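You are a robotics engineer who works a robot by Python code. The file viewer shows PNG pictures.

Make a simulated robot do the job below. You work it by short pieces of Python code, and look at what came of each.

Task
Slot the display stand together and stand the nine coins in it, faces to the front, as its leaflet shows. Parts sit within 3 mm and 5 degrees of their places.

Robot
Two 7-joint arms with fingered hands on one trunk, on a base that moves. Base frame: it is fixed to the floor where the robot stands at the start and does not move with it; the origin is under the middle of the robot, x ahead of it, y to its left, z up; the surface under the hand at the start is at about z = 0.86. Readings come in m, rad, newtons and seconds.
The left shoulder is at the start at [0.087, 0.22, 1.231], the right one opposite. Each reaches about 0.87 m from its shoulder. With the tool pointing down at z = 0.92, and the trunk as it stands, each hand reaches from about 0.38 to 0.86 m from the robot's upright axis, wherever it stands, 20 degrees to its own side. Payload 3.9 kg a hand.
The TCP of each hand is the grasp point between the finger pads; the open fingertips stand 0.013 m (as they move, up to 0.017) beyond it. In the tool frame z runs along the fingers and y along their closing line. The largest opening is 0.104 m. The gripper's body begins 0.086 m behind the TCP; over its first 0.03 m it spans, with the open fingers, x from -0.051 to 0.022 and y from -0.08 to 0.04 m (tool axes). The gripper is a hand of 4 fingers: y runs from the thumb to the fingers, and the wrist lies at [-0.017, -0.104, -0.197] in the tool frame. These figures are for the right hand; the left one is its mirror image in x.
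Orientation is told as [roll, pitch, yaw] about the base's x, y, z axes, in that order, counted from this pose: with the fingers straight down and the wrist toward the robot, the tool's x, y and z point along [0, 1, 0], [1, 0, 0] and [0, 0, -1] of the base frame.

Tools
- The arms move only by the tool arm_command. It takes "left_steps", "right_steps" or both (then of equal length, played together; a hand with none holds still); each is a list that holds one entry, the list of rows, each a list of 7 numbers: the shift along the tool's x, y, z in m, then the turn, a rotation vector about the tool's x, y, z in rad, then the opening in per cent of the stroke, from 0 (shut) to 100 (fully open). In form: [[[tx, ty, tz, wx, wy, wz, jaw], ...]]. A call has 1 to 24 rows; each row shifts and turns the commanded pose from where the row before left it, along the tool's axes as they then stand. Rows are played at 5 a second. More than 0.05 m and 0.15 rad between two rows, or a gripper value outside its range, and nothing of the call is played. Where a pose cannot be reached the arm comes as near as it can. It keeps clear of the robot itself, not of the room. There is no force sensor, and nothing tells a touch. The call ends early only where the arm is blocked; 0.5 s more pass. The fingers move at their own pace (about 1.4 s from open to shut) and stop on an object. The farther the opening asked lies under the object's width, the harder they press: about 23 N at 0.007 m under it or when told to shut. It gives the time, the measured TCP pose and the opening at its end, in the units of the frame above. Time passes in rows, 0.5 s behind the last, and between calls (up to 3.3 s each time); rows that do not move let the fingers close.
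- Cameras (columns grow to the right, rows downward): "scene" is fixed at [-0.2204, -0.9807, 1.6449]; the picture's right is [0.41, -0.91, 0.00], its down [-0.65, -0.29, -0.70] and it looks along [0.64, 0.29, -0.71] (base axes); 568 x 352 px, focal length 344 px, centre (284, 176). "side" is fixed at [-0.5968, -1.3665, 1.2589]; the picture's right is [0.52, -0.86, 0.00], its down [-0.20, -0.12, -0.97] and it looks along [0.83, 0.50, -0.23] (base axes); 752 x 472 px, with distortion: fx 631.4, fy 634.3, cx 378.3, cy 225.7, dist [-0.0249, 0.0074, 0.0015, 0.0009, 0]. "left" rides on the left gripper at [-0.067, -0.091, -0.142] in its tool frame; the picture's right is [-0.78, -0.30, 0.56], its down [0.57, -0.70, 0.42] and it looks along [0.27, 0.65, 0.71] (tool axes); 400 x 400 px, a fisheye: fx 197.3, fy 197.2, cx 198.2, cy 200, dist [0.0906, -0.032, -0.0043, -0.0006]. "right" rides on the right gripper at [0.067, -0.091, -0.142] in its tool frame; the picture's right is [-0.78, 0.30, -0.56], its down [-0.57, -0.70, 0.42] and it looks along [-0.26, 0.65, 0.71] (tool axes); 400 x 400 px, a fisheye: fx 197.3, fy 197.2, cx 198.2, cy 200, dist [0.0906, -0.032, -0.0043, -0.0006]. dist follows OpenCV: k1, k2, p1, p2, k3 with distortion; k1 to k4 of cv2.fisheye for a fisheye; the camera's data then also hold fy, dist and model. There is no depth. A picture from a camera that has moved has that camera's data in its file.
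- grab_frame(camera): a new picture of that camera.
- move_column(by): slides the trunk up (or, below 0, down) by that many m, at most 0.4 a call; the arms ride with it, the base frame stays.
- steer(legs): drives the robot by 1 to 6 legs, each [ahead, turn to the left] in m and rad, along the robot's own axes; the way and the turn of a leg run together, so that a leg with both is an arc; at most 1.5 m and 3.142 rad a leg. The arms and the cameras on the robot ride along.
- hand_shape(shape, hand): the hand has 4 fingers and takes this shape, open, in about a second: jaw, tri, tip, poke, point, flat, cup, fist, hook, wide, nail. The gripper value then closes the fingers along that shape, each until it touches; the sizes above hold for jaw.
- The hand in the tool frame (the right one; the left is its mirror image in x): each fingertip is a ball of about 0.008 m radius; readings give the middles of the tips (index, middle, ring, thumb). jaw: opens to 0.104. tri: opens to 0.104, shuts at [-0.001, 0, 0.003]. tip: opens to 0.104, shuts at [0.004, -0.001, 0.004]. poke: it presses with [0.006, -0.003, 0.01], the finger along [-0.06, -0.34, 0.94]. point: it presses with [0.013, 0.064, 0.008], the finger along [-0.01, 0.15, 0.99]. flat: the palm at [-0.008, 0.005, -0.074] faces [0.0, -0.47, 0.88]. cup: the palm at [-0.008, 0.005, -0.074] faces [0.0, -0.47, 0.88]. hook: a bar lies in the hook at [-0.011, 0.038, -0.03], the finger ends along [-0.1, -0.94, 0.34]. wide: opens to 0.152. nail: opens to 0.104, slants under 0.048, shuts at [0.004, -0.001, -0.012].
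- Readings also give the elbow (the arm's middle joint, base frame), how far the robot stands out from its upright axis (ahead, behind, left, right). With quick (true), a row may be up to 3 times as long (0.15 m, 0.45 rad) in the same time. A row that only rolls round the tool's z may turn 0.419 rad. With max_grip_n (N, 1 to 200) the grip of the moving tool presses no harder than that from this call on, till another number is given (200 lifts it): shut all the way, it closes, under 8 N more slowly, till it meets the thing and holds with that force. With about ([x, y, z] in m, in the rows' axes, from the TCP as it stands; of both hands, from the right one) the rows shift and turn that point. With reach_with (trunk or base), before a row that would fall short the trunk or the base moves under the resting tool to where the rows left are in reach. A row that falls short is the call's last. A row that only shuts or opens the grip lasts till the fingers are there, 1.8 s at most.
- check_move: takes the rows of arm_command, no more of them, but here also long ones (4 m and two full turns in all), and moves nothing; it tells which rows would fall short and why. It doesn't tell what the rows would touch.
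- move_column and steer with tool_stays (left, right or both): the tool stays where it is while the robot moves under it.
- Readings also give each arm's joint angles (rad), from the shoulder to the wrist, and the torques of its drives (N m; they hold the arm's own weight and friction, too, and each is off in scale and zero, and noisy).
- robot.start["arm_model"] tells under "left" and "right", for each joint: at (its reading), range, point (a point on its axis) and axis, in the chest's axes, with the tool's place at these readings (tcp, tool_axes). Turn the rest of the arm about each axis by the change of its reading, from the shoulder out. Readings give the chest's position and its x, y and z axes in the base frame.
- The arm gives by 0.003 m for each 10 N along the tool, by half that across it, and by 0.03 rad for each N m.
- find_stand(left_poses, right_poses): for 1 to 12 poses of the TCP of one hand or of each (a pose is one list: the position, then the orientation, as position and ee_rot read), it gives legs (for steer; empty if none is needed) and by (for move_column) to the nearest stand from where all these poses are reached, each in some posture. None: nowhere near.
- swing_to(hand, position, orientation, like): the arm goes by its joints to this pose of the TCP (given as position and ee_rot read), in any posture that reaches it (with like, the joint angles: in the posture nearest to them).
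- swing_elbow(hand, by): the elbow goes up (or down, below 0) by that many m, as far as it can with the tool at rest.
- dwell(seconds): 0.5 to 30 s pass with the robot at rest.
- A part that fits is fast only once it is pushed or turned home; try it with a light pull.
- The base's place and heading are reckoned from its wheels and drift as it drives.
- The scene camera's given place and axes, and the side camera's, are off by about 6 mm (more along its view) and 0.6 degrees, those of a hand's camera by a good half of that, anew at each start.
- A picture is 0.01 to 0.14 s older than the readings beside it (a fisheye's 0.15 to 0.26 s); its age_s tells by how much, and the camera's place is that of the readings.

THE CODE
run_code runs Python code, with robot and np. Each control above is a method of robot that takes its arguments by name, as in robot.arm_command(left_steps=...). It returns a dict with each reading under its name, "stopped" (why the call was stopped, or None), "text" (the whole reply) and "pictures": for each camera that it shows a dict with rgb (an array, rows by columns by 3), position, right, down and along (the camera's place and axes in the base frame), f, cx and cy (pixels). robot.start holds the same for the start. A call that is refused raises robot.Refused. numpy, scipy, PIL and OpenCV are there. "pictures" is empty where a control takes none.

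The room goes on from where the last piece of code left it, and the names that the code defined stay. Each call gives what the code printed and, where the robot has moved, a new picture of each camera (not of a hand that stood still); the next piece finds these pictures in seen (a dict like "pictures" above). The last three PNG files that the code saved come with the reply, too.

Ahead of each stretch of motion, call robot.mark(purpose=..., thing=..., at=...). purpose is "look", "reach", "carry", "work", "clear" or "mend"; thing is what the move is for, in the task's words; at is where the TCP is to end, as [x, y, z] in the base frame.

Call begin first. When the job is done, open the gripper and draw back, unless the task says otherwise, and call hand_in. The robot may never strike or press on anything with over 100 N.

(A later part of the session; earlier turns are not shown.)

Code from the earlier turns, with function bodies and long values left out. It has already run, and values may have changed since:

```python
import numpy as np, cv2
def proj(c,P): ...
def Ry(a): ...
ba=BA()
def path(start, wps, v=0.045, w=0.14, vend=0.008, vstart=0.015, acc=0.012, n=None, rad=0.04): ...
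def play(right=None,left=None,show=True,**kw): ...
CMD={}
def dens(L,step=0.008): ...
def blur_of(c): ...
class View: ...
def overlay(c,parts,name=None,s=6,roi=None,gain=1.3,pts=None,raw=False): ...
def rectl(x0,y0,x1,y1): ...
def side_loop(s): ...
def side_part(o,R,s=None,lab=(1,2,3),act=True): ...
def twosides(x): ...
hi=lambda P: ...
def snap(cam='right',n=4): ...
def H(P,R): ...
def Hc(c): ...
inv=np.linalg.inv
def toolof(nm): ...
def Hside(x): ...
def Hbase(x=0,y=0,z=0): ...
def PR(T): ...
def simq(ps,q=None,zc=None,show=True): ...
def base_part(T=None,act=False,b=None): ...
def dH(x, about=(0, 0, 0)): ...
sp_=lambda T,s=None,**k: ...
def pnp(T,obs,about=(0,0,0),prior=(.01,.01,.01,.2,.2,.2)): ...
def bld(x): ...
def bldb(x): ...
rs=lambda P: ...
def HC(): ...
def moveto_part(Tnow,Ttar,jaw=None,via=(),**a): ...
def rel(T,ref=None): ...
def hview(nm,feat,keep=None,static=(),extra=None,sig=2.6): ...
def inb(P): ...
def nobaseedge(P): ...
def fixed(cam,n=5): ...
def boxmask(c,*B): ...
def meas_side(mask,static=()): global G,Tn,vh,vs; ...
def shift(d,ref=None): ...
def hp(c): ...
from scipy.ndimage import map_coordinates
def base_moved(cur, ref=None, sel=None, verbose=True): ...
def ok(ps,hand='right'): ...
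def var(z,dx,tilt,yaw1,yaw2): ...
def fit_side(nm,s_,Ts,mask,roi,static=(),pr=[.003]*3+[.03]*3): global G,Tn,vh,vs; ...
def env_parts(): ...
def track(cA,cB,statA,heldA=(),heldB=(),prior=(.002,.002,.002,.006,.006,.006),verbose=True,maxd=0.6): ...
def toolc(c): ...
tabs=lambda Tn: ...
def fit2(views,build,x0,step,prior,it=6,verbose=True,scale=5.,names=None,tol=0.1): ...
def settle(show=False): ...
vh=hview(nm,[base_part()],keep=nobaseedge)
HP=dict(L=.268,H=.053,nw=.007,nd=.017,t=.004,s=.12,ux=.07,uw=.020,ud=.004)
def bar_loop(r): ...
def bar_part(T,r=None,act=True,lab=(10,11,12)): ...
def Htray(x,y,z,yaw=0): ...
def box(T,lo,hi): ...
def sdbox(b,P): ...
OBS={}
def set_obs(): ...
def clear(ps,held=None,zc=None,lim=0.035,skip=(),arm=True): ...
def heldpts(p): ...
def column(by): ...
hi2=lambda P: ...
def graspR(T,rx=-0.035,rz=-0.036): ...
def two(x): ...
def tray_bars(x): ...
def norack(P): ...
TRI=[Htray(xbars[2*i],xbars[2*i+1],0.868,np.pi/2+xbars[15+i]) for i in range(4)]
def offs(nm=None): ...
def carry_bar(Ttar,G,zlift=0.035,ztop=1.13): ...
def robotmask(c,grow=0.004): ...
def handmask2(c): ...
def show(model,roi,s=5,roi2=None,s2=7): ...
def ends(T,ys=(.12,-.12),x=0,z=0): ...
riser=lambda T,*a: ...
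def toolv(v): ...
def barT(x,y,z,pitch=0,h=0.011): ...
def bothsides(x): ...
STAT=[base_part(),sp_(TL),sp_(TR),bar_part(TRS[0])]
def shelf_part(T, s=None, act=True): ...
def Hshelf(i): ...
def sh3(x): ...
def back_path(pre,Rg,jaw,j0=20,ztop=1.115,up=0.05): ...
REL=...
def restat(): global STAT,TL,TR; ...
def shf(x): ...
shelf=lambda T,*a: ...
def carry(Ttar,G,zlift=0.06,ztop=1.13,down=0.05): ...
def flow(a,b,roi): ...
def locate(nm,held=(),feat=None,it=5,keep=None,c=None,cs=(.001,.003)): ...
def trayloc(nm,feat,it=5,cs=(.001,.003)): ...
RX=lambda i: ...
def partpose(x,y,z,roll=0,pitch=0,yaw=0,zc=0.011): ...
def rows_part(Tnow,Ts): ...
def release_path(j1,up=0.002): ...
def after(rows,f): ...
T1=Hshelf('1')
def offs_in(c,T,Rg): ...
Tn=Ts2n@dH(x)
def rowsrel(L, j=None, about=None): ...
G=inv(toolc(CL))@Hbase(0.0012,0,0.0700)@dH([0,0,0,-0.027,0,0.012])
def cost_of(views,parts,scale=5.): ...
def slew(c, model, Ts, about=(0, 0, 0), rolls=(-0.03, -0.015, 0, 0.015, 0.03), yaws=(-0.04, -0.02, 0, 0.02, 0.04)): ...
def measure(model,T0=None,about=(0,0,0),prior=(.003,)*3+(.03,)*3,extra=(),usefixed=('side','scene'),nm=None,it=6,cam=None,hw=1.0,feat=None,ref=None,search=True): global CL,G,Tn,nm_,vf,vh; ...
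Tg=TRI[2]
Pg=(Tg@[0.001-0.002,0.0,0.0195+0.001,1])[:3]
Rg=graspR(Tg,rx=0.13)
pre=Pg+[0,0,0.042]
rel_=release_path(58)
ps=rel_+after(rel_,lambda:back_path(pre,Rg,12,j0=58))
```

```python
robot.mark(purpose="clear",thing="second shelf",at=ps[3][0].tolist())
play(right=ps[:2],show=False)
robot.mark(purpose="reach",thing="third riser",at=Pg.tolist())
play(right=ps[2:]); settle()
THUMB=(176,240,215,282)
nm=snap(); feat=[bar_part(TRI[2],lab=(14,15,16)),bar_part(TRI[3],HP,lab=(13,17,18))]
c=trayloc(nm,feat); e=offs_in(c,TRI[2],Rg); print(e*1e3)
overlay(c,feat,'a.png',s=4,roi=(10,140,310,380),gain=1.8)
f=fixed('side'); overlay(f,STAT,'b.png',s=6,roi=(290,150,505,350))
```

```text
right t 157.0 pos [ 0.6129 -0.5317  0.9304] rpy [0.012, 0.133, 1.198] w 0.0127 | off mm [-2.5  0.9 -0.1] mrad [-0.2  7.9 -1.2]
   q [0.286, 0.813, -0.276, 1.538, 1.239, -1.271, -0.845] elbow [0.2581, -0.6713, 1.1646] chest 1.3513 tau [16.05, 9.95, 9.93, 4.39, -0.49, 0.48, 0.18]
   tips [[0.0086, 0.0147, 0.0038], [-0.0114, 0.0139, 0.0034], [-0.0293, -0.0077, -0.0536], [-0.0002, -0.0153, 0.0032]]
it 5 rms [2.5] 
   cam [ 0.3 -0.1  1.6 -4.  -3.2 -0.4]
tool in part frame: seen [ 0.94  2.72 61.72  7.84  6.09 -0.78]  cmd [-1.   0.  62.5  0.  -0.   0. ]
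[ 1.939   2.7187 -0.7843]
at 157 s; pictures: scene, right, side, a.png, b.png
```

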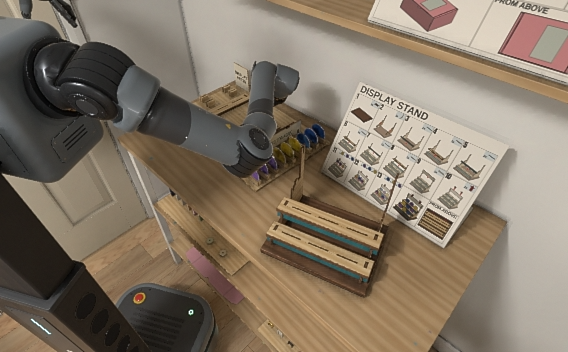

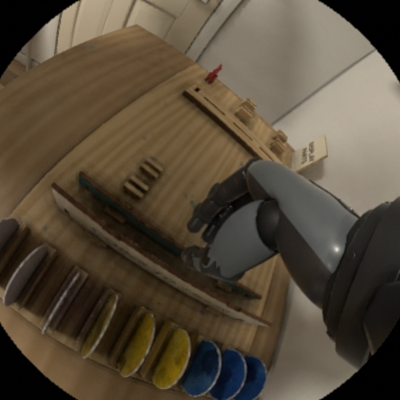

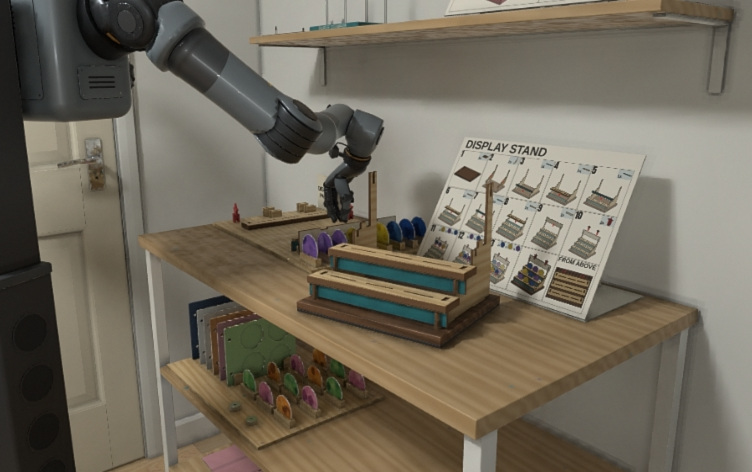

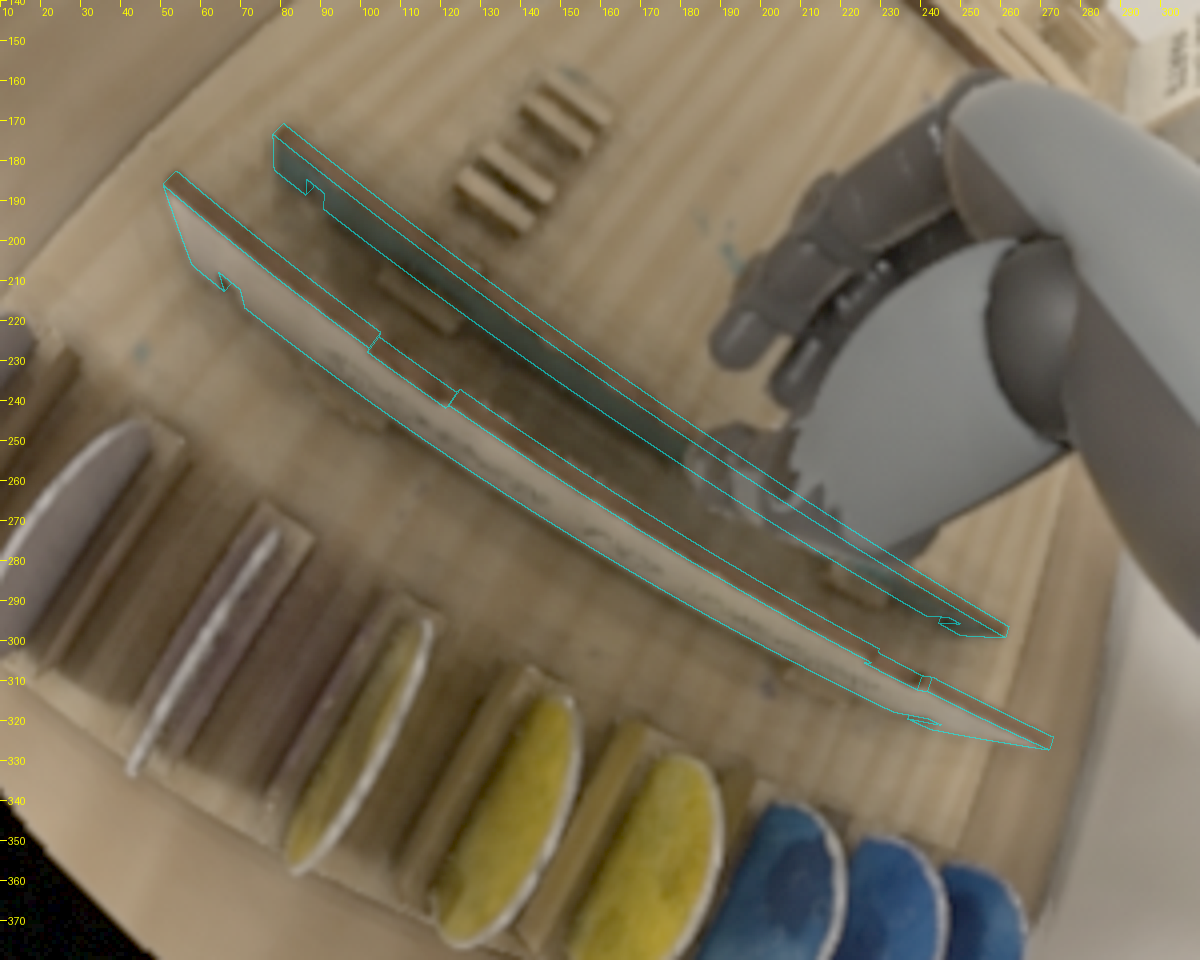

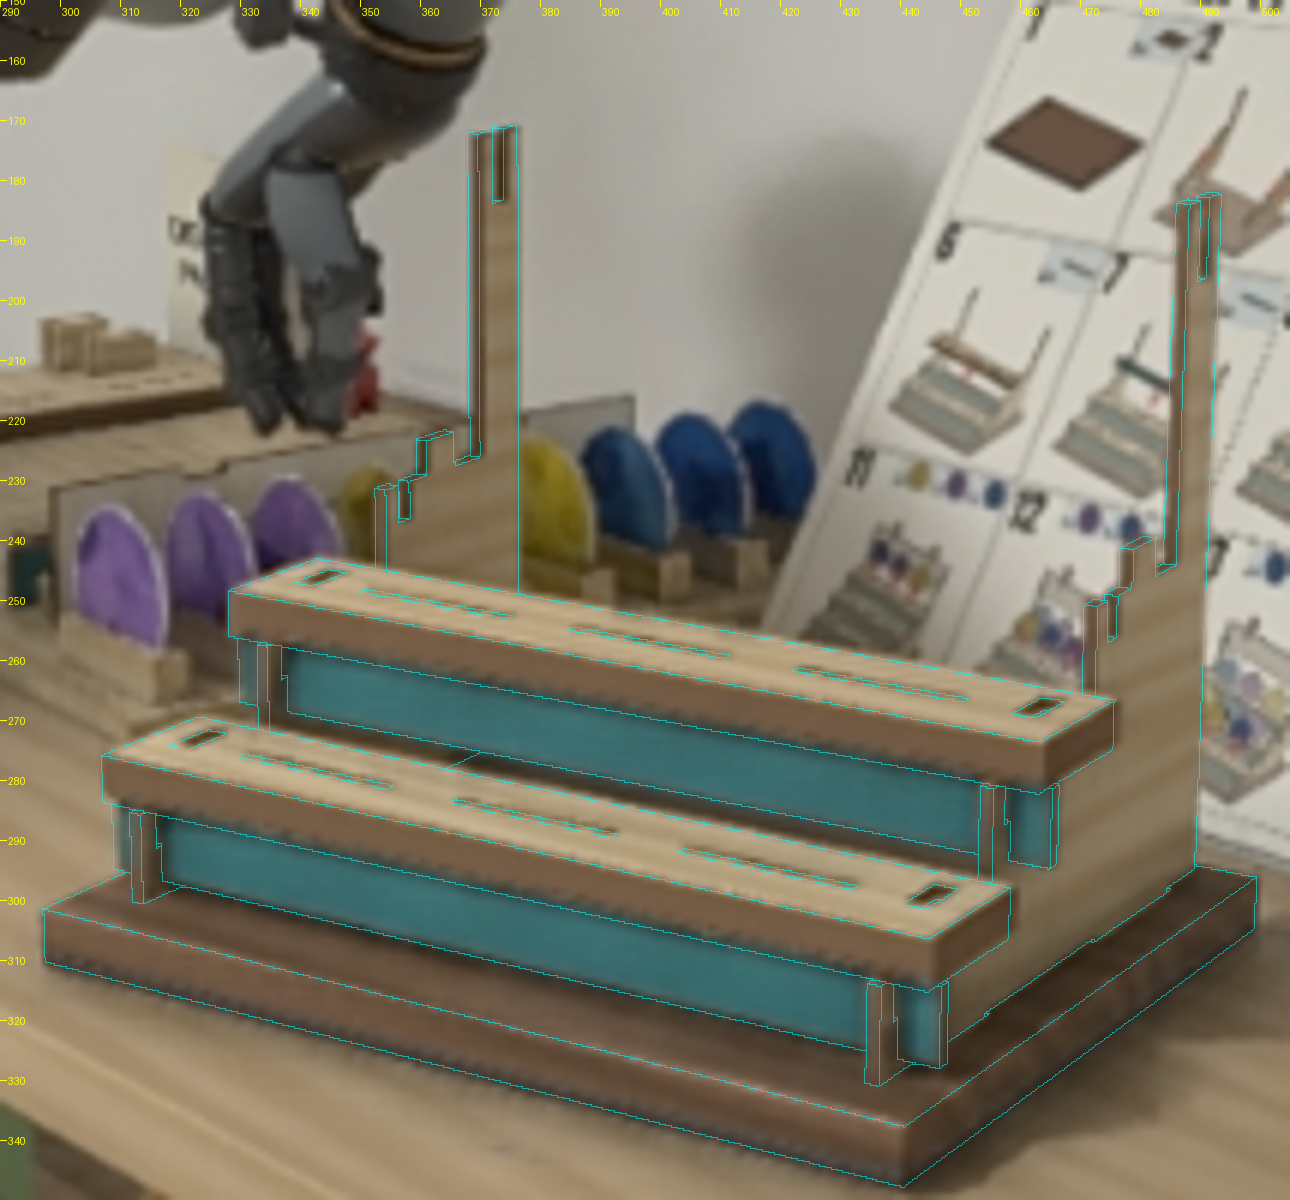

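```python
Pg=(TRI[2]@[-0.0008,-0.0018,0.0213,1])[:3]; nm_r3=nm; c_r3=c
ps=path(CMD['right'],[(Pg+[0,0,0.012],Rg,12),(Pg,Rg,12)],v=0.014)
robot.mark(purpose="reach",thing="third riser",at=Pg.tolist())
ps+= [(Pg,Rg,0)]
print(len(ps)); play(right=ps); settle()
THUMB=(181,236,215,274)
nm=snap(); v=hview(nm,shelf(T1)); v.mask=handmask2(v.c); v.cs=[.001]*3+[.003]*3
bld=lambda x:[bar_part(TRI[2]@dH(x[:6],(0,0,0))),bar_part(TRI[3]@dH([x[6],0,0,0,x[7],0]),HP,lab=(13,17,18))]
x,sd=fit2([v],bld,np.zeros(8),[.0004]*3+[.003]*3+[.0004,.003],[.001,.001,.001,.005,.08,.01,.0004,.02],it=7)
Tn=TRI[2]@dH(x[:6],(0,0,0)); G=inv(toolc(v.c))@Tn; print(np.round(G,4))
overlay(v.c,bld(x)+shelf(T1),'a.png',s=4,roi=(10,90,320,360),gain=1.8)
```

```text
5
right t 159.9 pos [ 0.616  -0.5307  0.8893] rpy [0.009, 0.131, 1.198] w 0.0012 | off mm [-1.1  2.4  0. ] mrad [ 0.5  4.4 -0.8]
   q [0.302, 0.761, -0.316, 1.421, 1.22, -1.204, -0.918] elbow [0.2593, -0.6568, 1.1573] chest 1.3513 tau [16.69, 9.63, 9.36, 4.07, -0.56, 0.19, 0.14]
   tips [[0.0065, 0.0079, 0.0046], [-0.0111, 0.0066, 0.0039], [-0.0303, -0.0069, -0.0588], [-0.0001, -0.0084, 0.0017]]
it 7 rms [2.6] -0.62(0.26) -0.71(0.32) 1.08(0.35) -3.05(3.90) 125.44(8.15) -2.44(2.28) -0.03(0.21) -5.29(1.55)
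   cam [1.2 0.1 0.6 3.2 1.3 1.2]
[[-0.0391  0.9992  0.0092 -0.0005]
 [ 0.9992  0.0391 -0.0027  0.    ]
 [-0.003   0.009  -1.      0.0206]
 [ 0.      0.      0.      1.    ]]
at 160 s; pictures: scene, right, side, a.png
```

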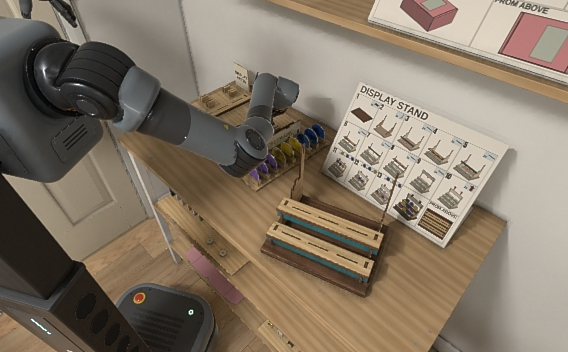

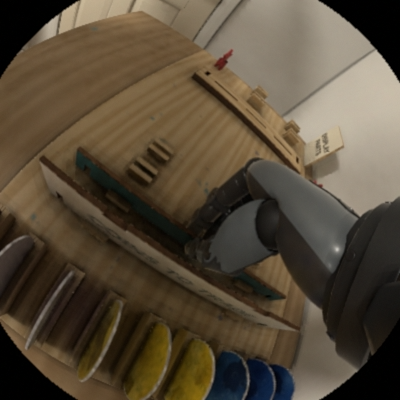

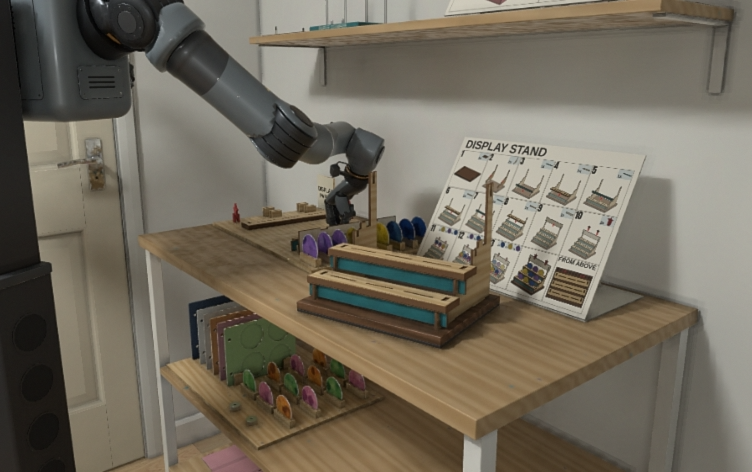

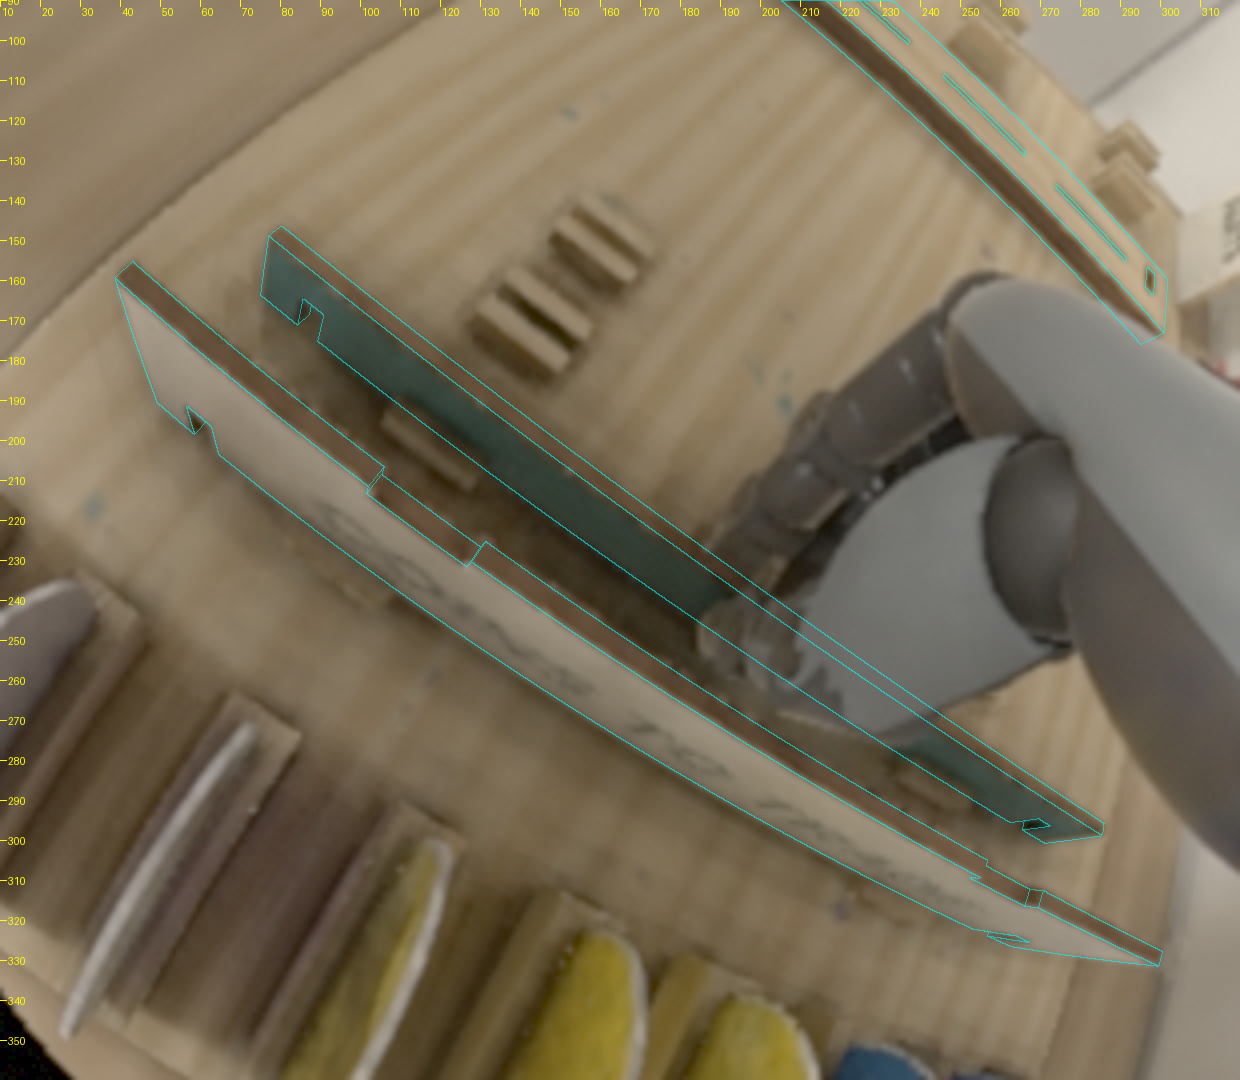

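```python
Gp=G@H([0,0,0.017],np.eye(3))@H([0,0,0],Ry(0.10))@H([0,0,-0.017],np.eye(3))
Tt_=Hbase(RX(2),-0.0010,0.103)
ps=path(CMD['right'],carry(Tt_,Gp,zlift=0.08,ztop=1.14))
clear(ps,heldpts(bar_part(Gp)))
```

```text
rows 18 near: {'hand/table': (20, 1), 'hand/header': (2, 1), 'hand/coins': (30, 1), 'part/table': (13, 1), 'part/header': (25, 3), 'wrist/wallshelf': (17, 7), 'part/step3L': (0, 18), 'part/step3R': (0, 18), 'part/step2L': (30, 18), 'part/step2R': (30, 18), 'hand/shelf2': (35, 18), 'part/shelf2': (34, 18)}
   min wrist-shoulder 0.35 max 0.561
at 160 s; pictures: none, as the robot has not moved
```

```python
robot.mark(purpose="carry",thing="third riser",at=ps[-1][0].tolist())
play(right=ps); settle(); G=Gp
x=measure(riser,prior=(.003,)*3+(.03,.08,.03),about=(0,0,0.017)); print(ends(Tn,z=0.011)); print(np.round(G,4))
show(riser,[(60,115,150,215),(220,245,305,325)],8,(315,190,500,315))
```

```text
right t 164.4 pos [ 0.3553 -0.8572  1.0035] rpy [0.009, -0.094, -0.015] w 0.0007 | off mm [-2.2  0.3  1.3] mrad [ 3.8  3.2 -0.6]
   q [-0.649, 0.426, 0.881, 2.009, 1.159, -1.168, -0.52] elbow [-0.0253, -0.6375, 1.1471] chest 1.3517 tau [-3.35, 9.79, 8.99, 4.97, -0.51, 0.71, 0.19]
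   tips [[0.0065, 0.0079, 0.0046], [-0.0111, 0.0066, 0.0039], [-0.0295, -0.0049, -0.0638], [-0.0001, -0.0084, 0.0017]]
slew 15 -15
it 4 rms [3.2] 
   cam [ 0.9 -0.2 -0.6  1.3  2.9 -1. ]
pred [ 39.65   1.   105.1   17.57  -0.55 -15.24] tool-reading [-0.1 -0.4  1.1]
it 4 rms [3.0, 4.9, 3.4] -0.30(0.09) -0.97(0.09) 0.08(0.08) 4.08(0.86) -25.05(4.54) 4.09(0.77)
pose [ 39.76   0.1  105.17  21.45 -25.67 -11.37]
[[40.8, 119.8, 118.8], [38.1, -120.1, 113.6]]
[[-0.051   0.9986 -0.0125 -0.0011]
 [ 0.9961  0.0517  0.0712 -0.0016]
 [ 0.0718 -0.0088 -0.9974  0.0204]
 [ 0.      0.      0.      1.    ]]
at 165 s; pictures: scene, right, side, a.png, b.png
```

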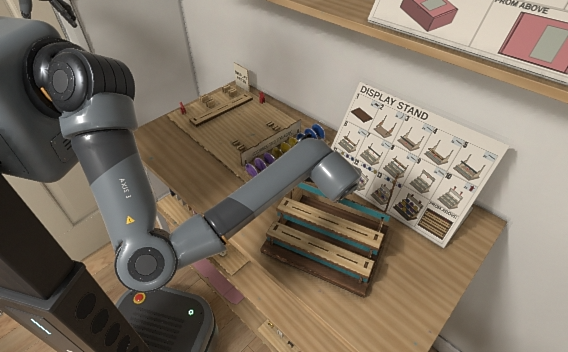

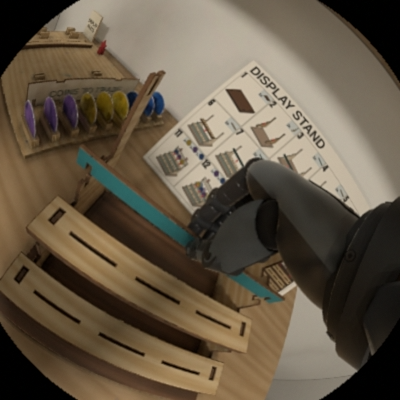

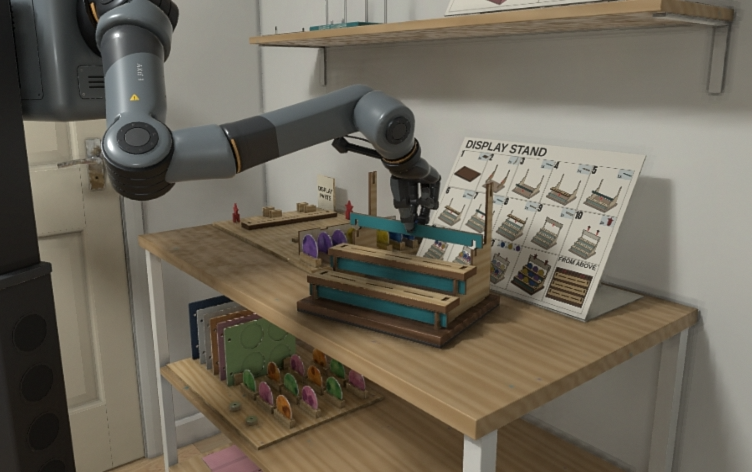

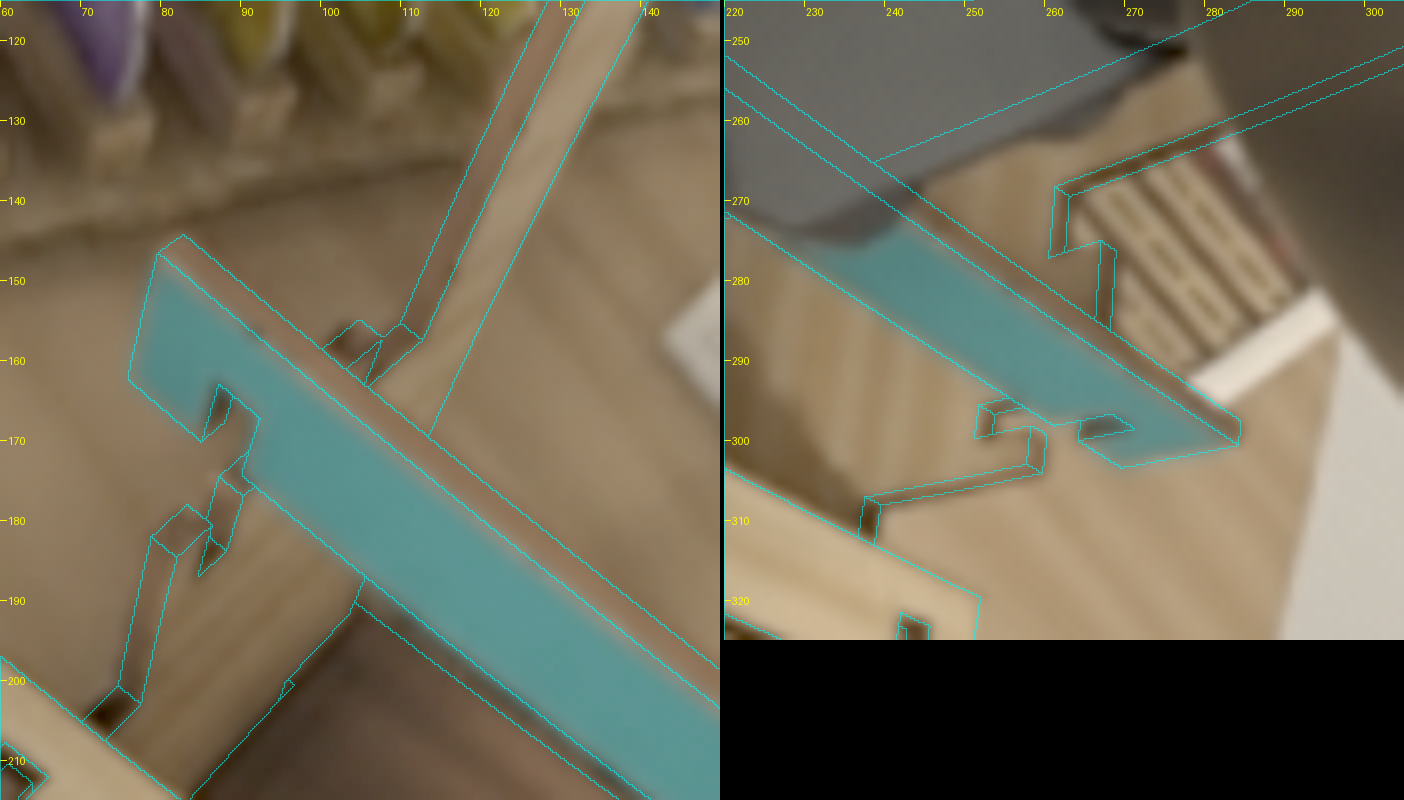

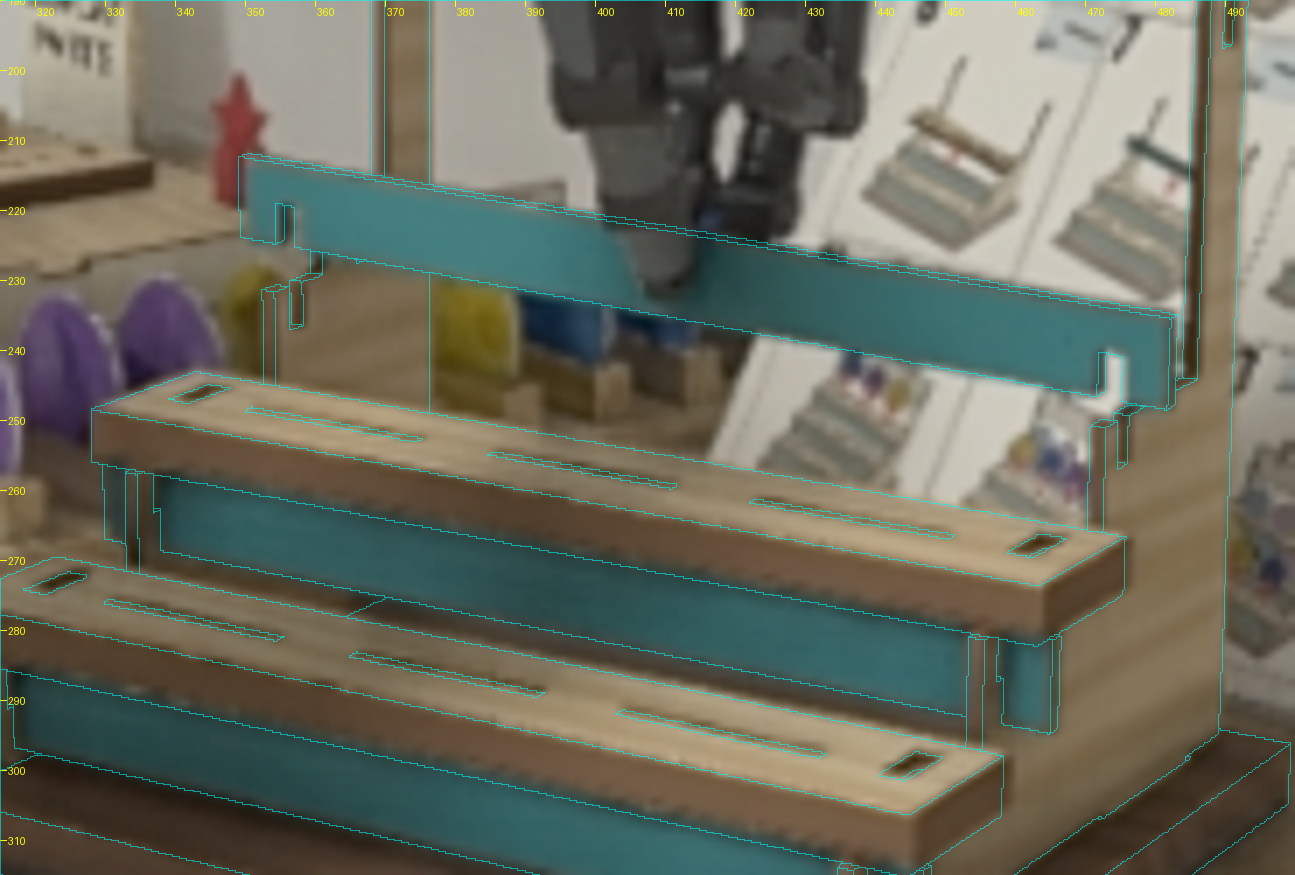

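```python
X=0.0403
ps=rows_part(Tn,[partpose(X,-.0003,.1020,.008,-.01,-.004),partpose(X,-.0004,.0985),partpose(X,-.0004,.0930),partpose(X,-.0004,.0877)])
robot.mark(purpose="carry",thing="third riser",at=ps[-1][0].tolist())
play(right=ps); settle()
x=measure(riser,about=(0,0,0.017),ref=CL); print(ends(Tn,z=0.011))
show(riser,[(60,115,150,215),(220,245,305,325)],8,(315,190,500,315))
```

```text
right t 166.1 pos [ 0.3585 -0.8569  0.985 ] rpy [-0.011, -0.071, -0.005] w 0.0007 | off mm [-0.   0.7  0.2] mrad [ 4.1 -0.4 -3.8]
   q [-0.641, 0.426, 0.84, 1.986, 1.114, -1.145, -0.534] elbow [-0.024, -0.6392, 1.1462] chest 1.3517 tau [-2.29, 9.71, 8.85, 4.8, -0.54, 0.71, 0.13]
   tips [[0.0065, 0.0079, 0.0046], [-0.0111, 0.0066, 0.0039], [-0.0295, -0.0049, -0.0638], [-0.0001, -0.0084, 0.0017]]
slew 0 0
track n 56646 corr 0.97 [-0.07 -1.09 -0.5   0.82  0.12 -1.45] +- [0.02 0.01 0.01 0.1  0.12 0.07]
it 2 rms [3.1] 
   cam [ 0.1  0.  -0.1  0.6 -0.1  0.5]
pred [40.99 -0.43 87.61  0.08 -1.19 -2.36] tool-reading [0.3 0.8 0.9]
it 5 rms [3.0, 4.7, 3.1] 0.04(0.10) -0.01(0.12) -0.24(0.09) -0.90(1.12) -6.35(4.71) -0.06(0.95)
pose [41.14 -0.45 87.37 -0.83 -7.53 -2.42]
[[41.4, 119.6, 98.3], [40.8, -120.4, 98.5]]
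at 167 s; pictures: scene, right, side, a.png, b.png
```

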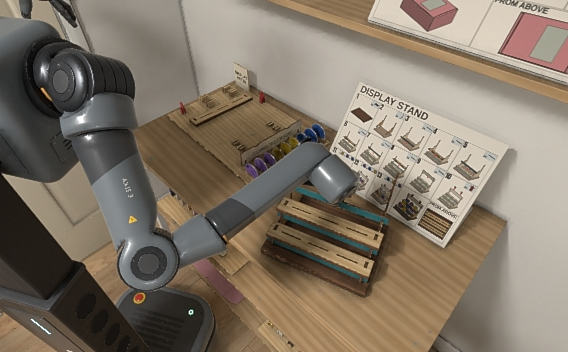

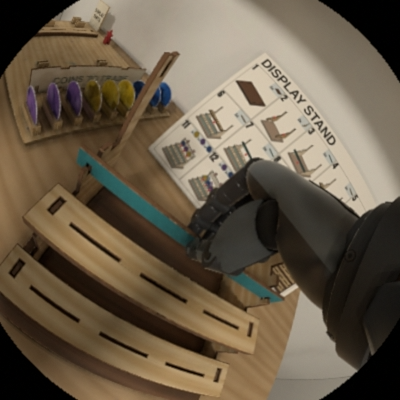

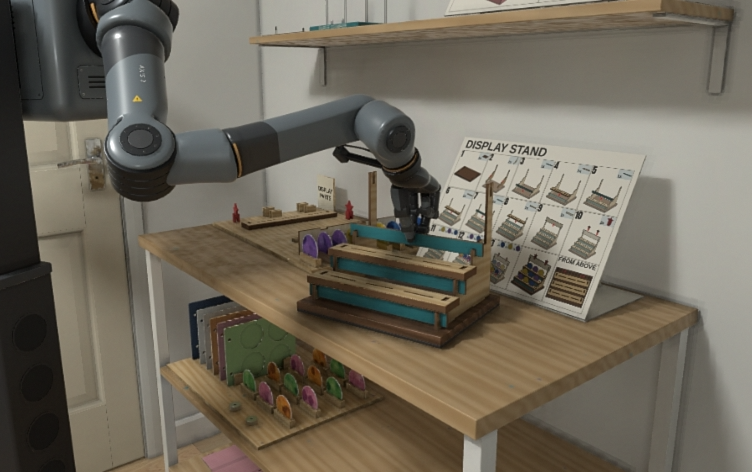

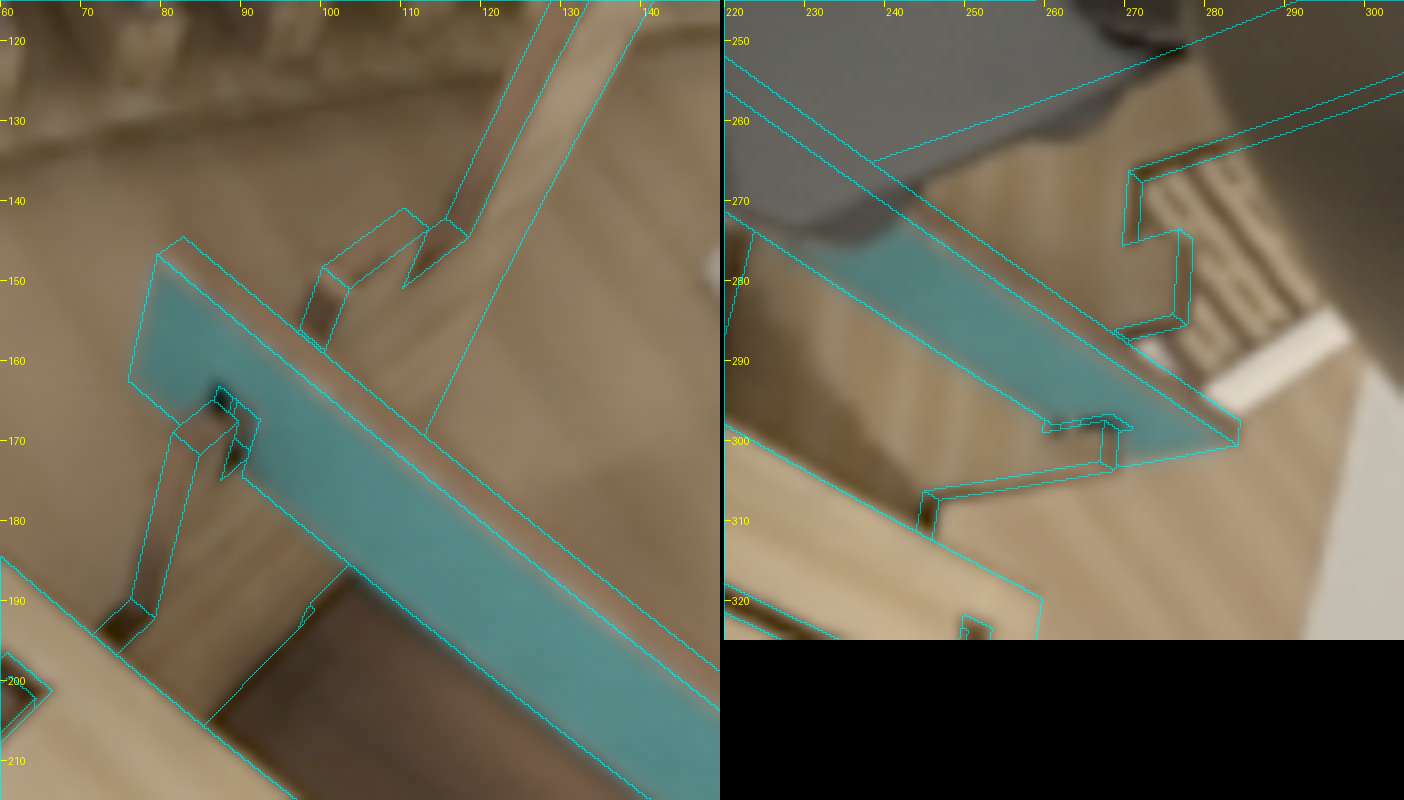

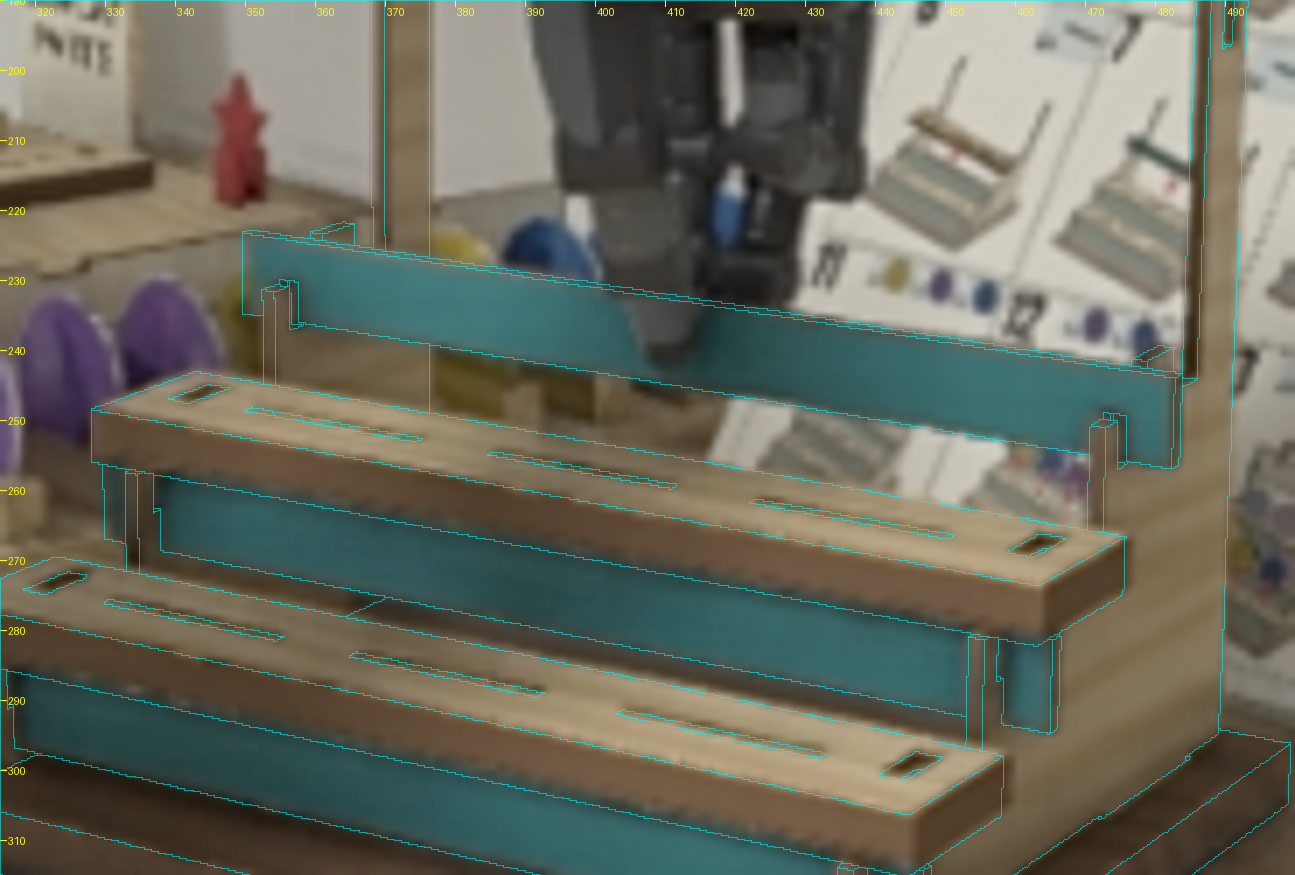

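```python
ps=rowsrel([(-0.4,0.1,-2.2,0,0,1.5),(-0.4,0.1,-5.5,0,3,2)],about=Tn[:3,3])
robot.mark(purpose="carry",thing="third riser",at=ps[-1][0].tolist())
play(right=ps); settle()
x=measure(riser,about=(0,0,0.017),ref=CL); print(ends(Tn,z=0.011))
show(riser,[(60,115,150,215),(220,245,305,325)],8)
```

```text
right t 167.5 pos [ 0.3572 -0.8561  0.9801] rpy [-0.011, -0.068, 0.005] w 0.0006 | off mm [-1.   1.4  0.8] mrad [ 3.9 -0.4  4.2]
   q [-0.639, 0.424, 0.833, 1.976, 1.117, -1.14, -0.55] elbow [-0.0228, -0.6386, 1.1463] chest 1.3517 tau [-1.4, 10.66, 8.24, 4.89, -0.23, 0.76, 0.13]
   tips [[0.0065, 0.0079, 0.0046], [-0.0111, 0.0066, 0.0039], [-0.0295, -0.0049, -0.0638], [-0.0001, -0.0084, 0.0017]]
slew 30 -10
track n 62533 corr 0.96 [-0.39 -0.32  0.25  3.09  3.24 -0.48] +- [0.02 0.01 0.01 0.1  0.12 0.07]
it 5 rms [3.2] 
   cam [ 0.6  0.8  0.7 -1.1 -5.   3.1]
pred [40.79  0.06 81.36 35.66 -3.15 -3.48] tool-reading [ 0.5 -0.7 -0.7]
it 4 rms [3.1, 4.6, 3.0] -0.44(0.10) 0.66(0.16) 0.62(0.10) -0.68(1.27) 16.07(4.68) -2.80(1.11)
pose [40.08  0.69 82.   35.01 12.98 -5.99]
[[41.0, 120.2, 97.2], [39.5, -119.6, 88.8]]
at 168 s; pictures: scene, right, side, a.png
```

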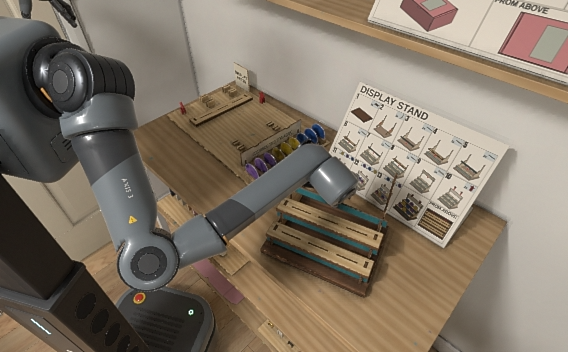

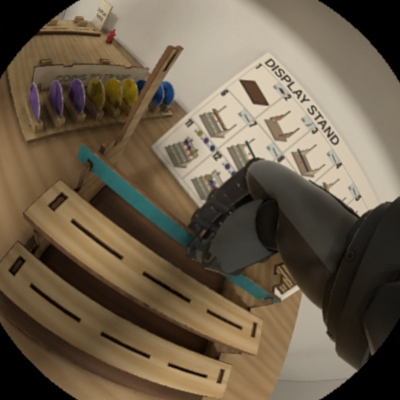

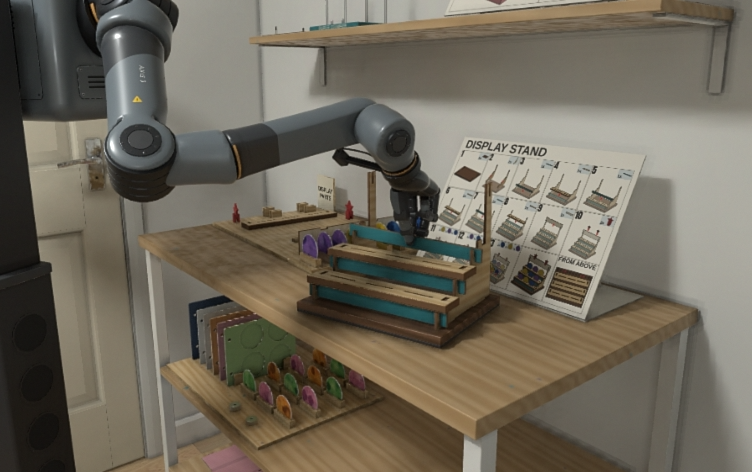

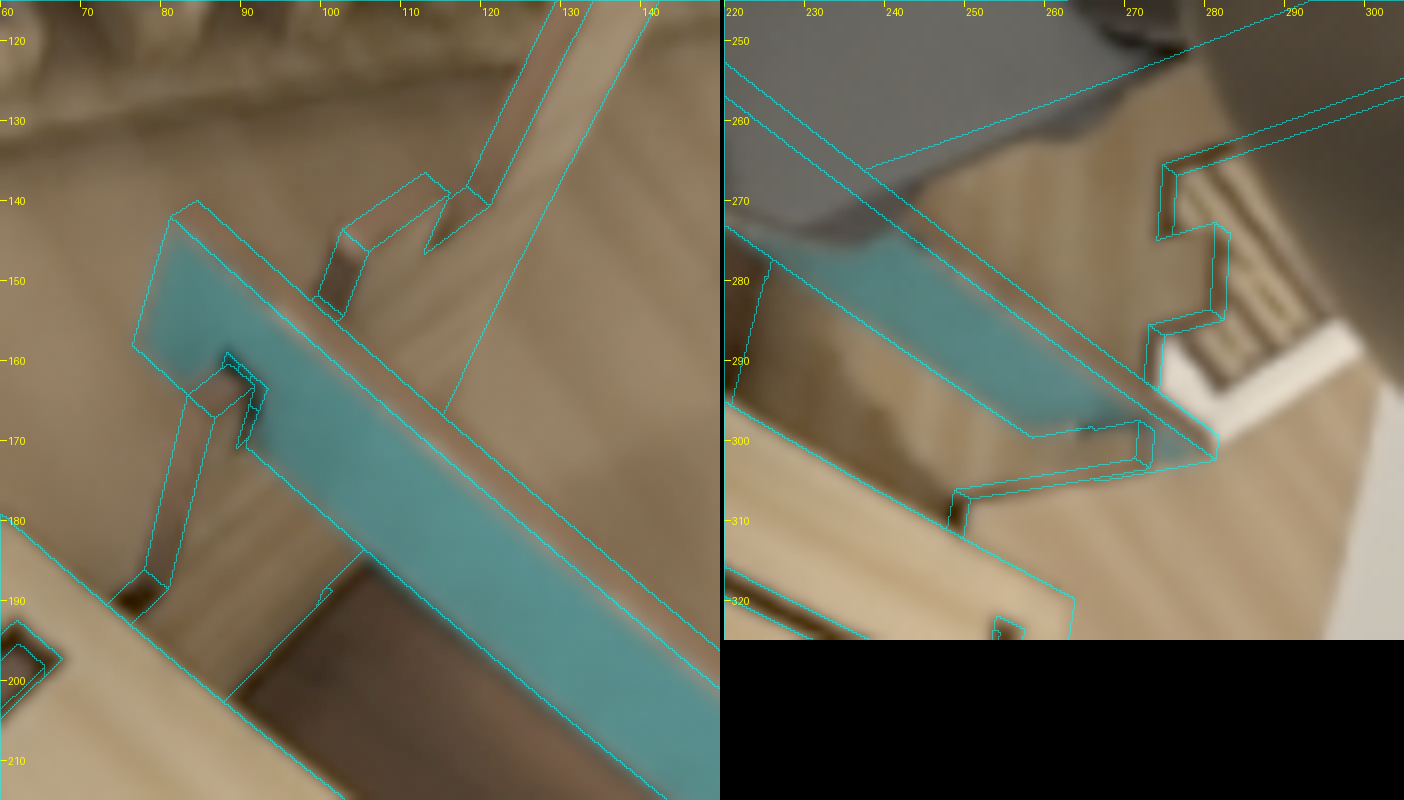

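```python
ps=rowsrel([(-0.3,-0.2,0,-3,0,8),(-0.7,-0.4,-0.3,-6,0,16),(-0.6,-0.5,-1.5,-8,0,12),(-0.2,-0.5,-3,-8,0,6)],about=Tn[:3,3])
robot.mark(purpose="carry",thing="third riser",at=ps[-1][0].tolist())
play(right=ps); settle()
x=measure(riser,about=(0,0,0.017),ref=CL); print(ends(Tn,z=0.011))
show(riser,[(60,115,150,215),(220,245,305,325)],8)
```

```text
right t 169.0 pos [ 0.3567 -0.8579  0.9773] rpy [-0.02, -0.064, 0.014] w 0.0007 | off mm [-1.3 -0.1  1. ] mrad [2.9 3.2 6.6]
   q [-0.641, 0.426, 0.827, 1.97, 1.114, -1.134, -0.564] elbow [-0.0228, -0.6386, 1.1463] chest 1.3517 tau [-2.49, 9.8, 8.76, 4.98, -0.51, 0.78, 0.13]
   tips [[0.0071, 0.0071, 0.0038], [-0.0108, 0.0062, 0.0036], [-0.0295, -0.0049, -0.0638], [-0.0001, -0.0084, 0.0017]]
slew -30 0
track n 64047 corr 0.96 [ 0.91 -1.52  0.92  6.15 -5.35 -2.97] +- [0.02 0.01 0.01 0.09 0.11 0.07]
it 5 rms [3.1] 
   cam [-0.7 -0.9 -0.7 -0.1  4.4 -3.8]
pred [ 39.5    0.21  79.67 -11.88  14.93   3.68] tool-reading [1.9 1.2 1. ]
it 4 rms [2.9, 4.4, 3.0] 0.16(0.10) -0.56(0.15) -0.65(0.09) -2.03(1.18) -16.58(4.64) -1.16(1.04)
pose [ 39.93  -0.39  79.02 -13.89  -1.66   2.63]
[[39.6, 119.7, 88.4], [40.2, -120.2, 91.7]]
at 170 s; pictures: scene, right, side, a.png
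```

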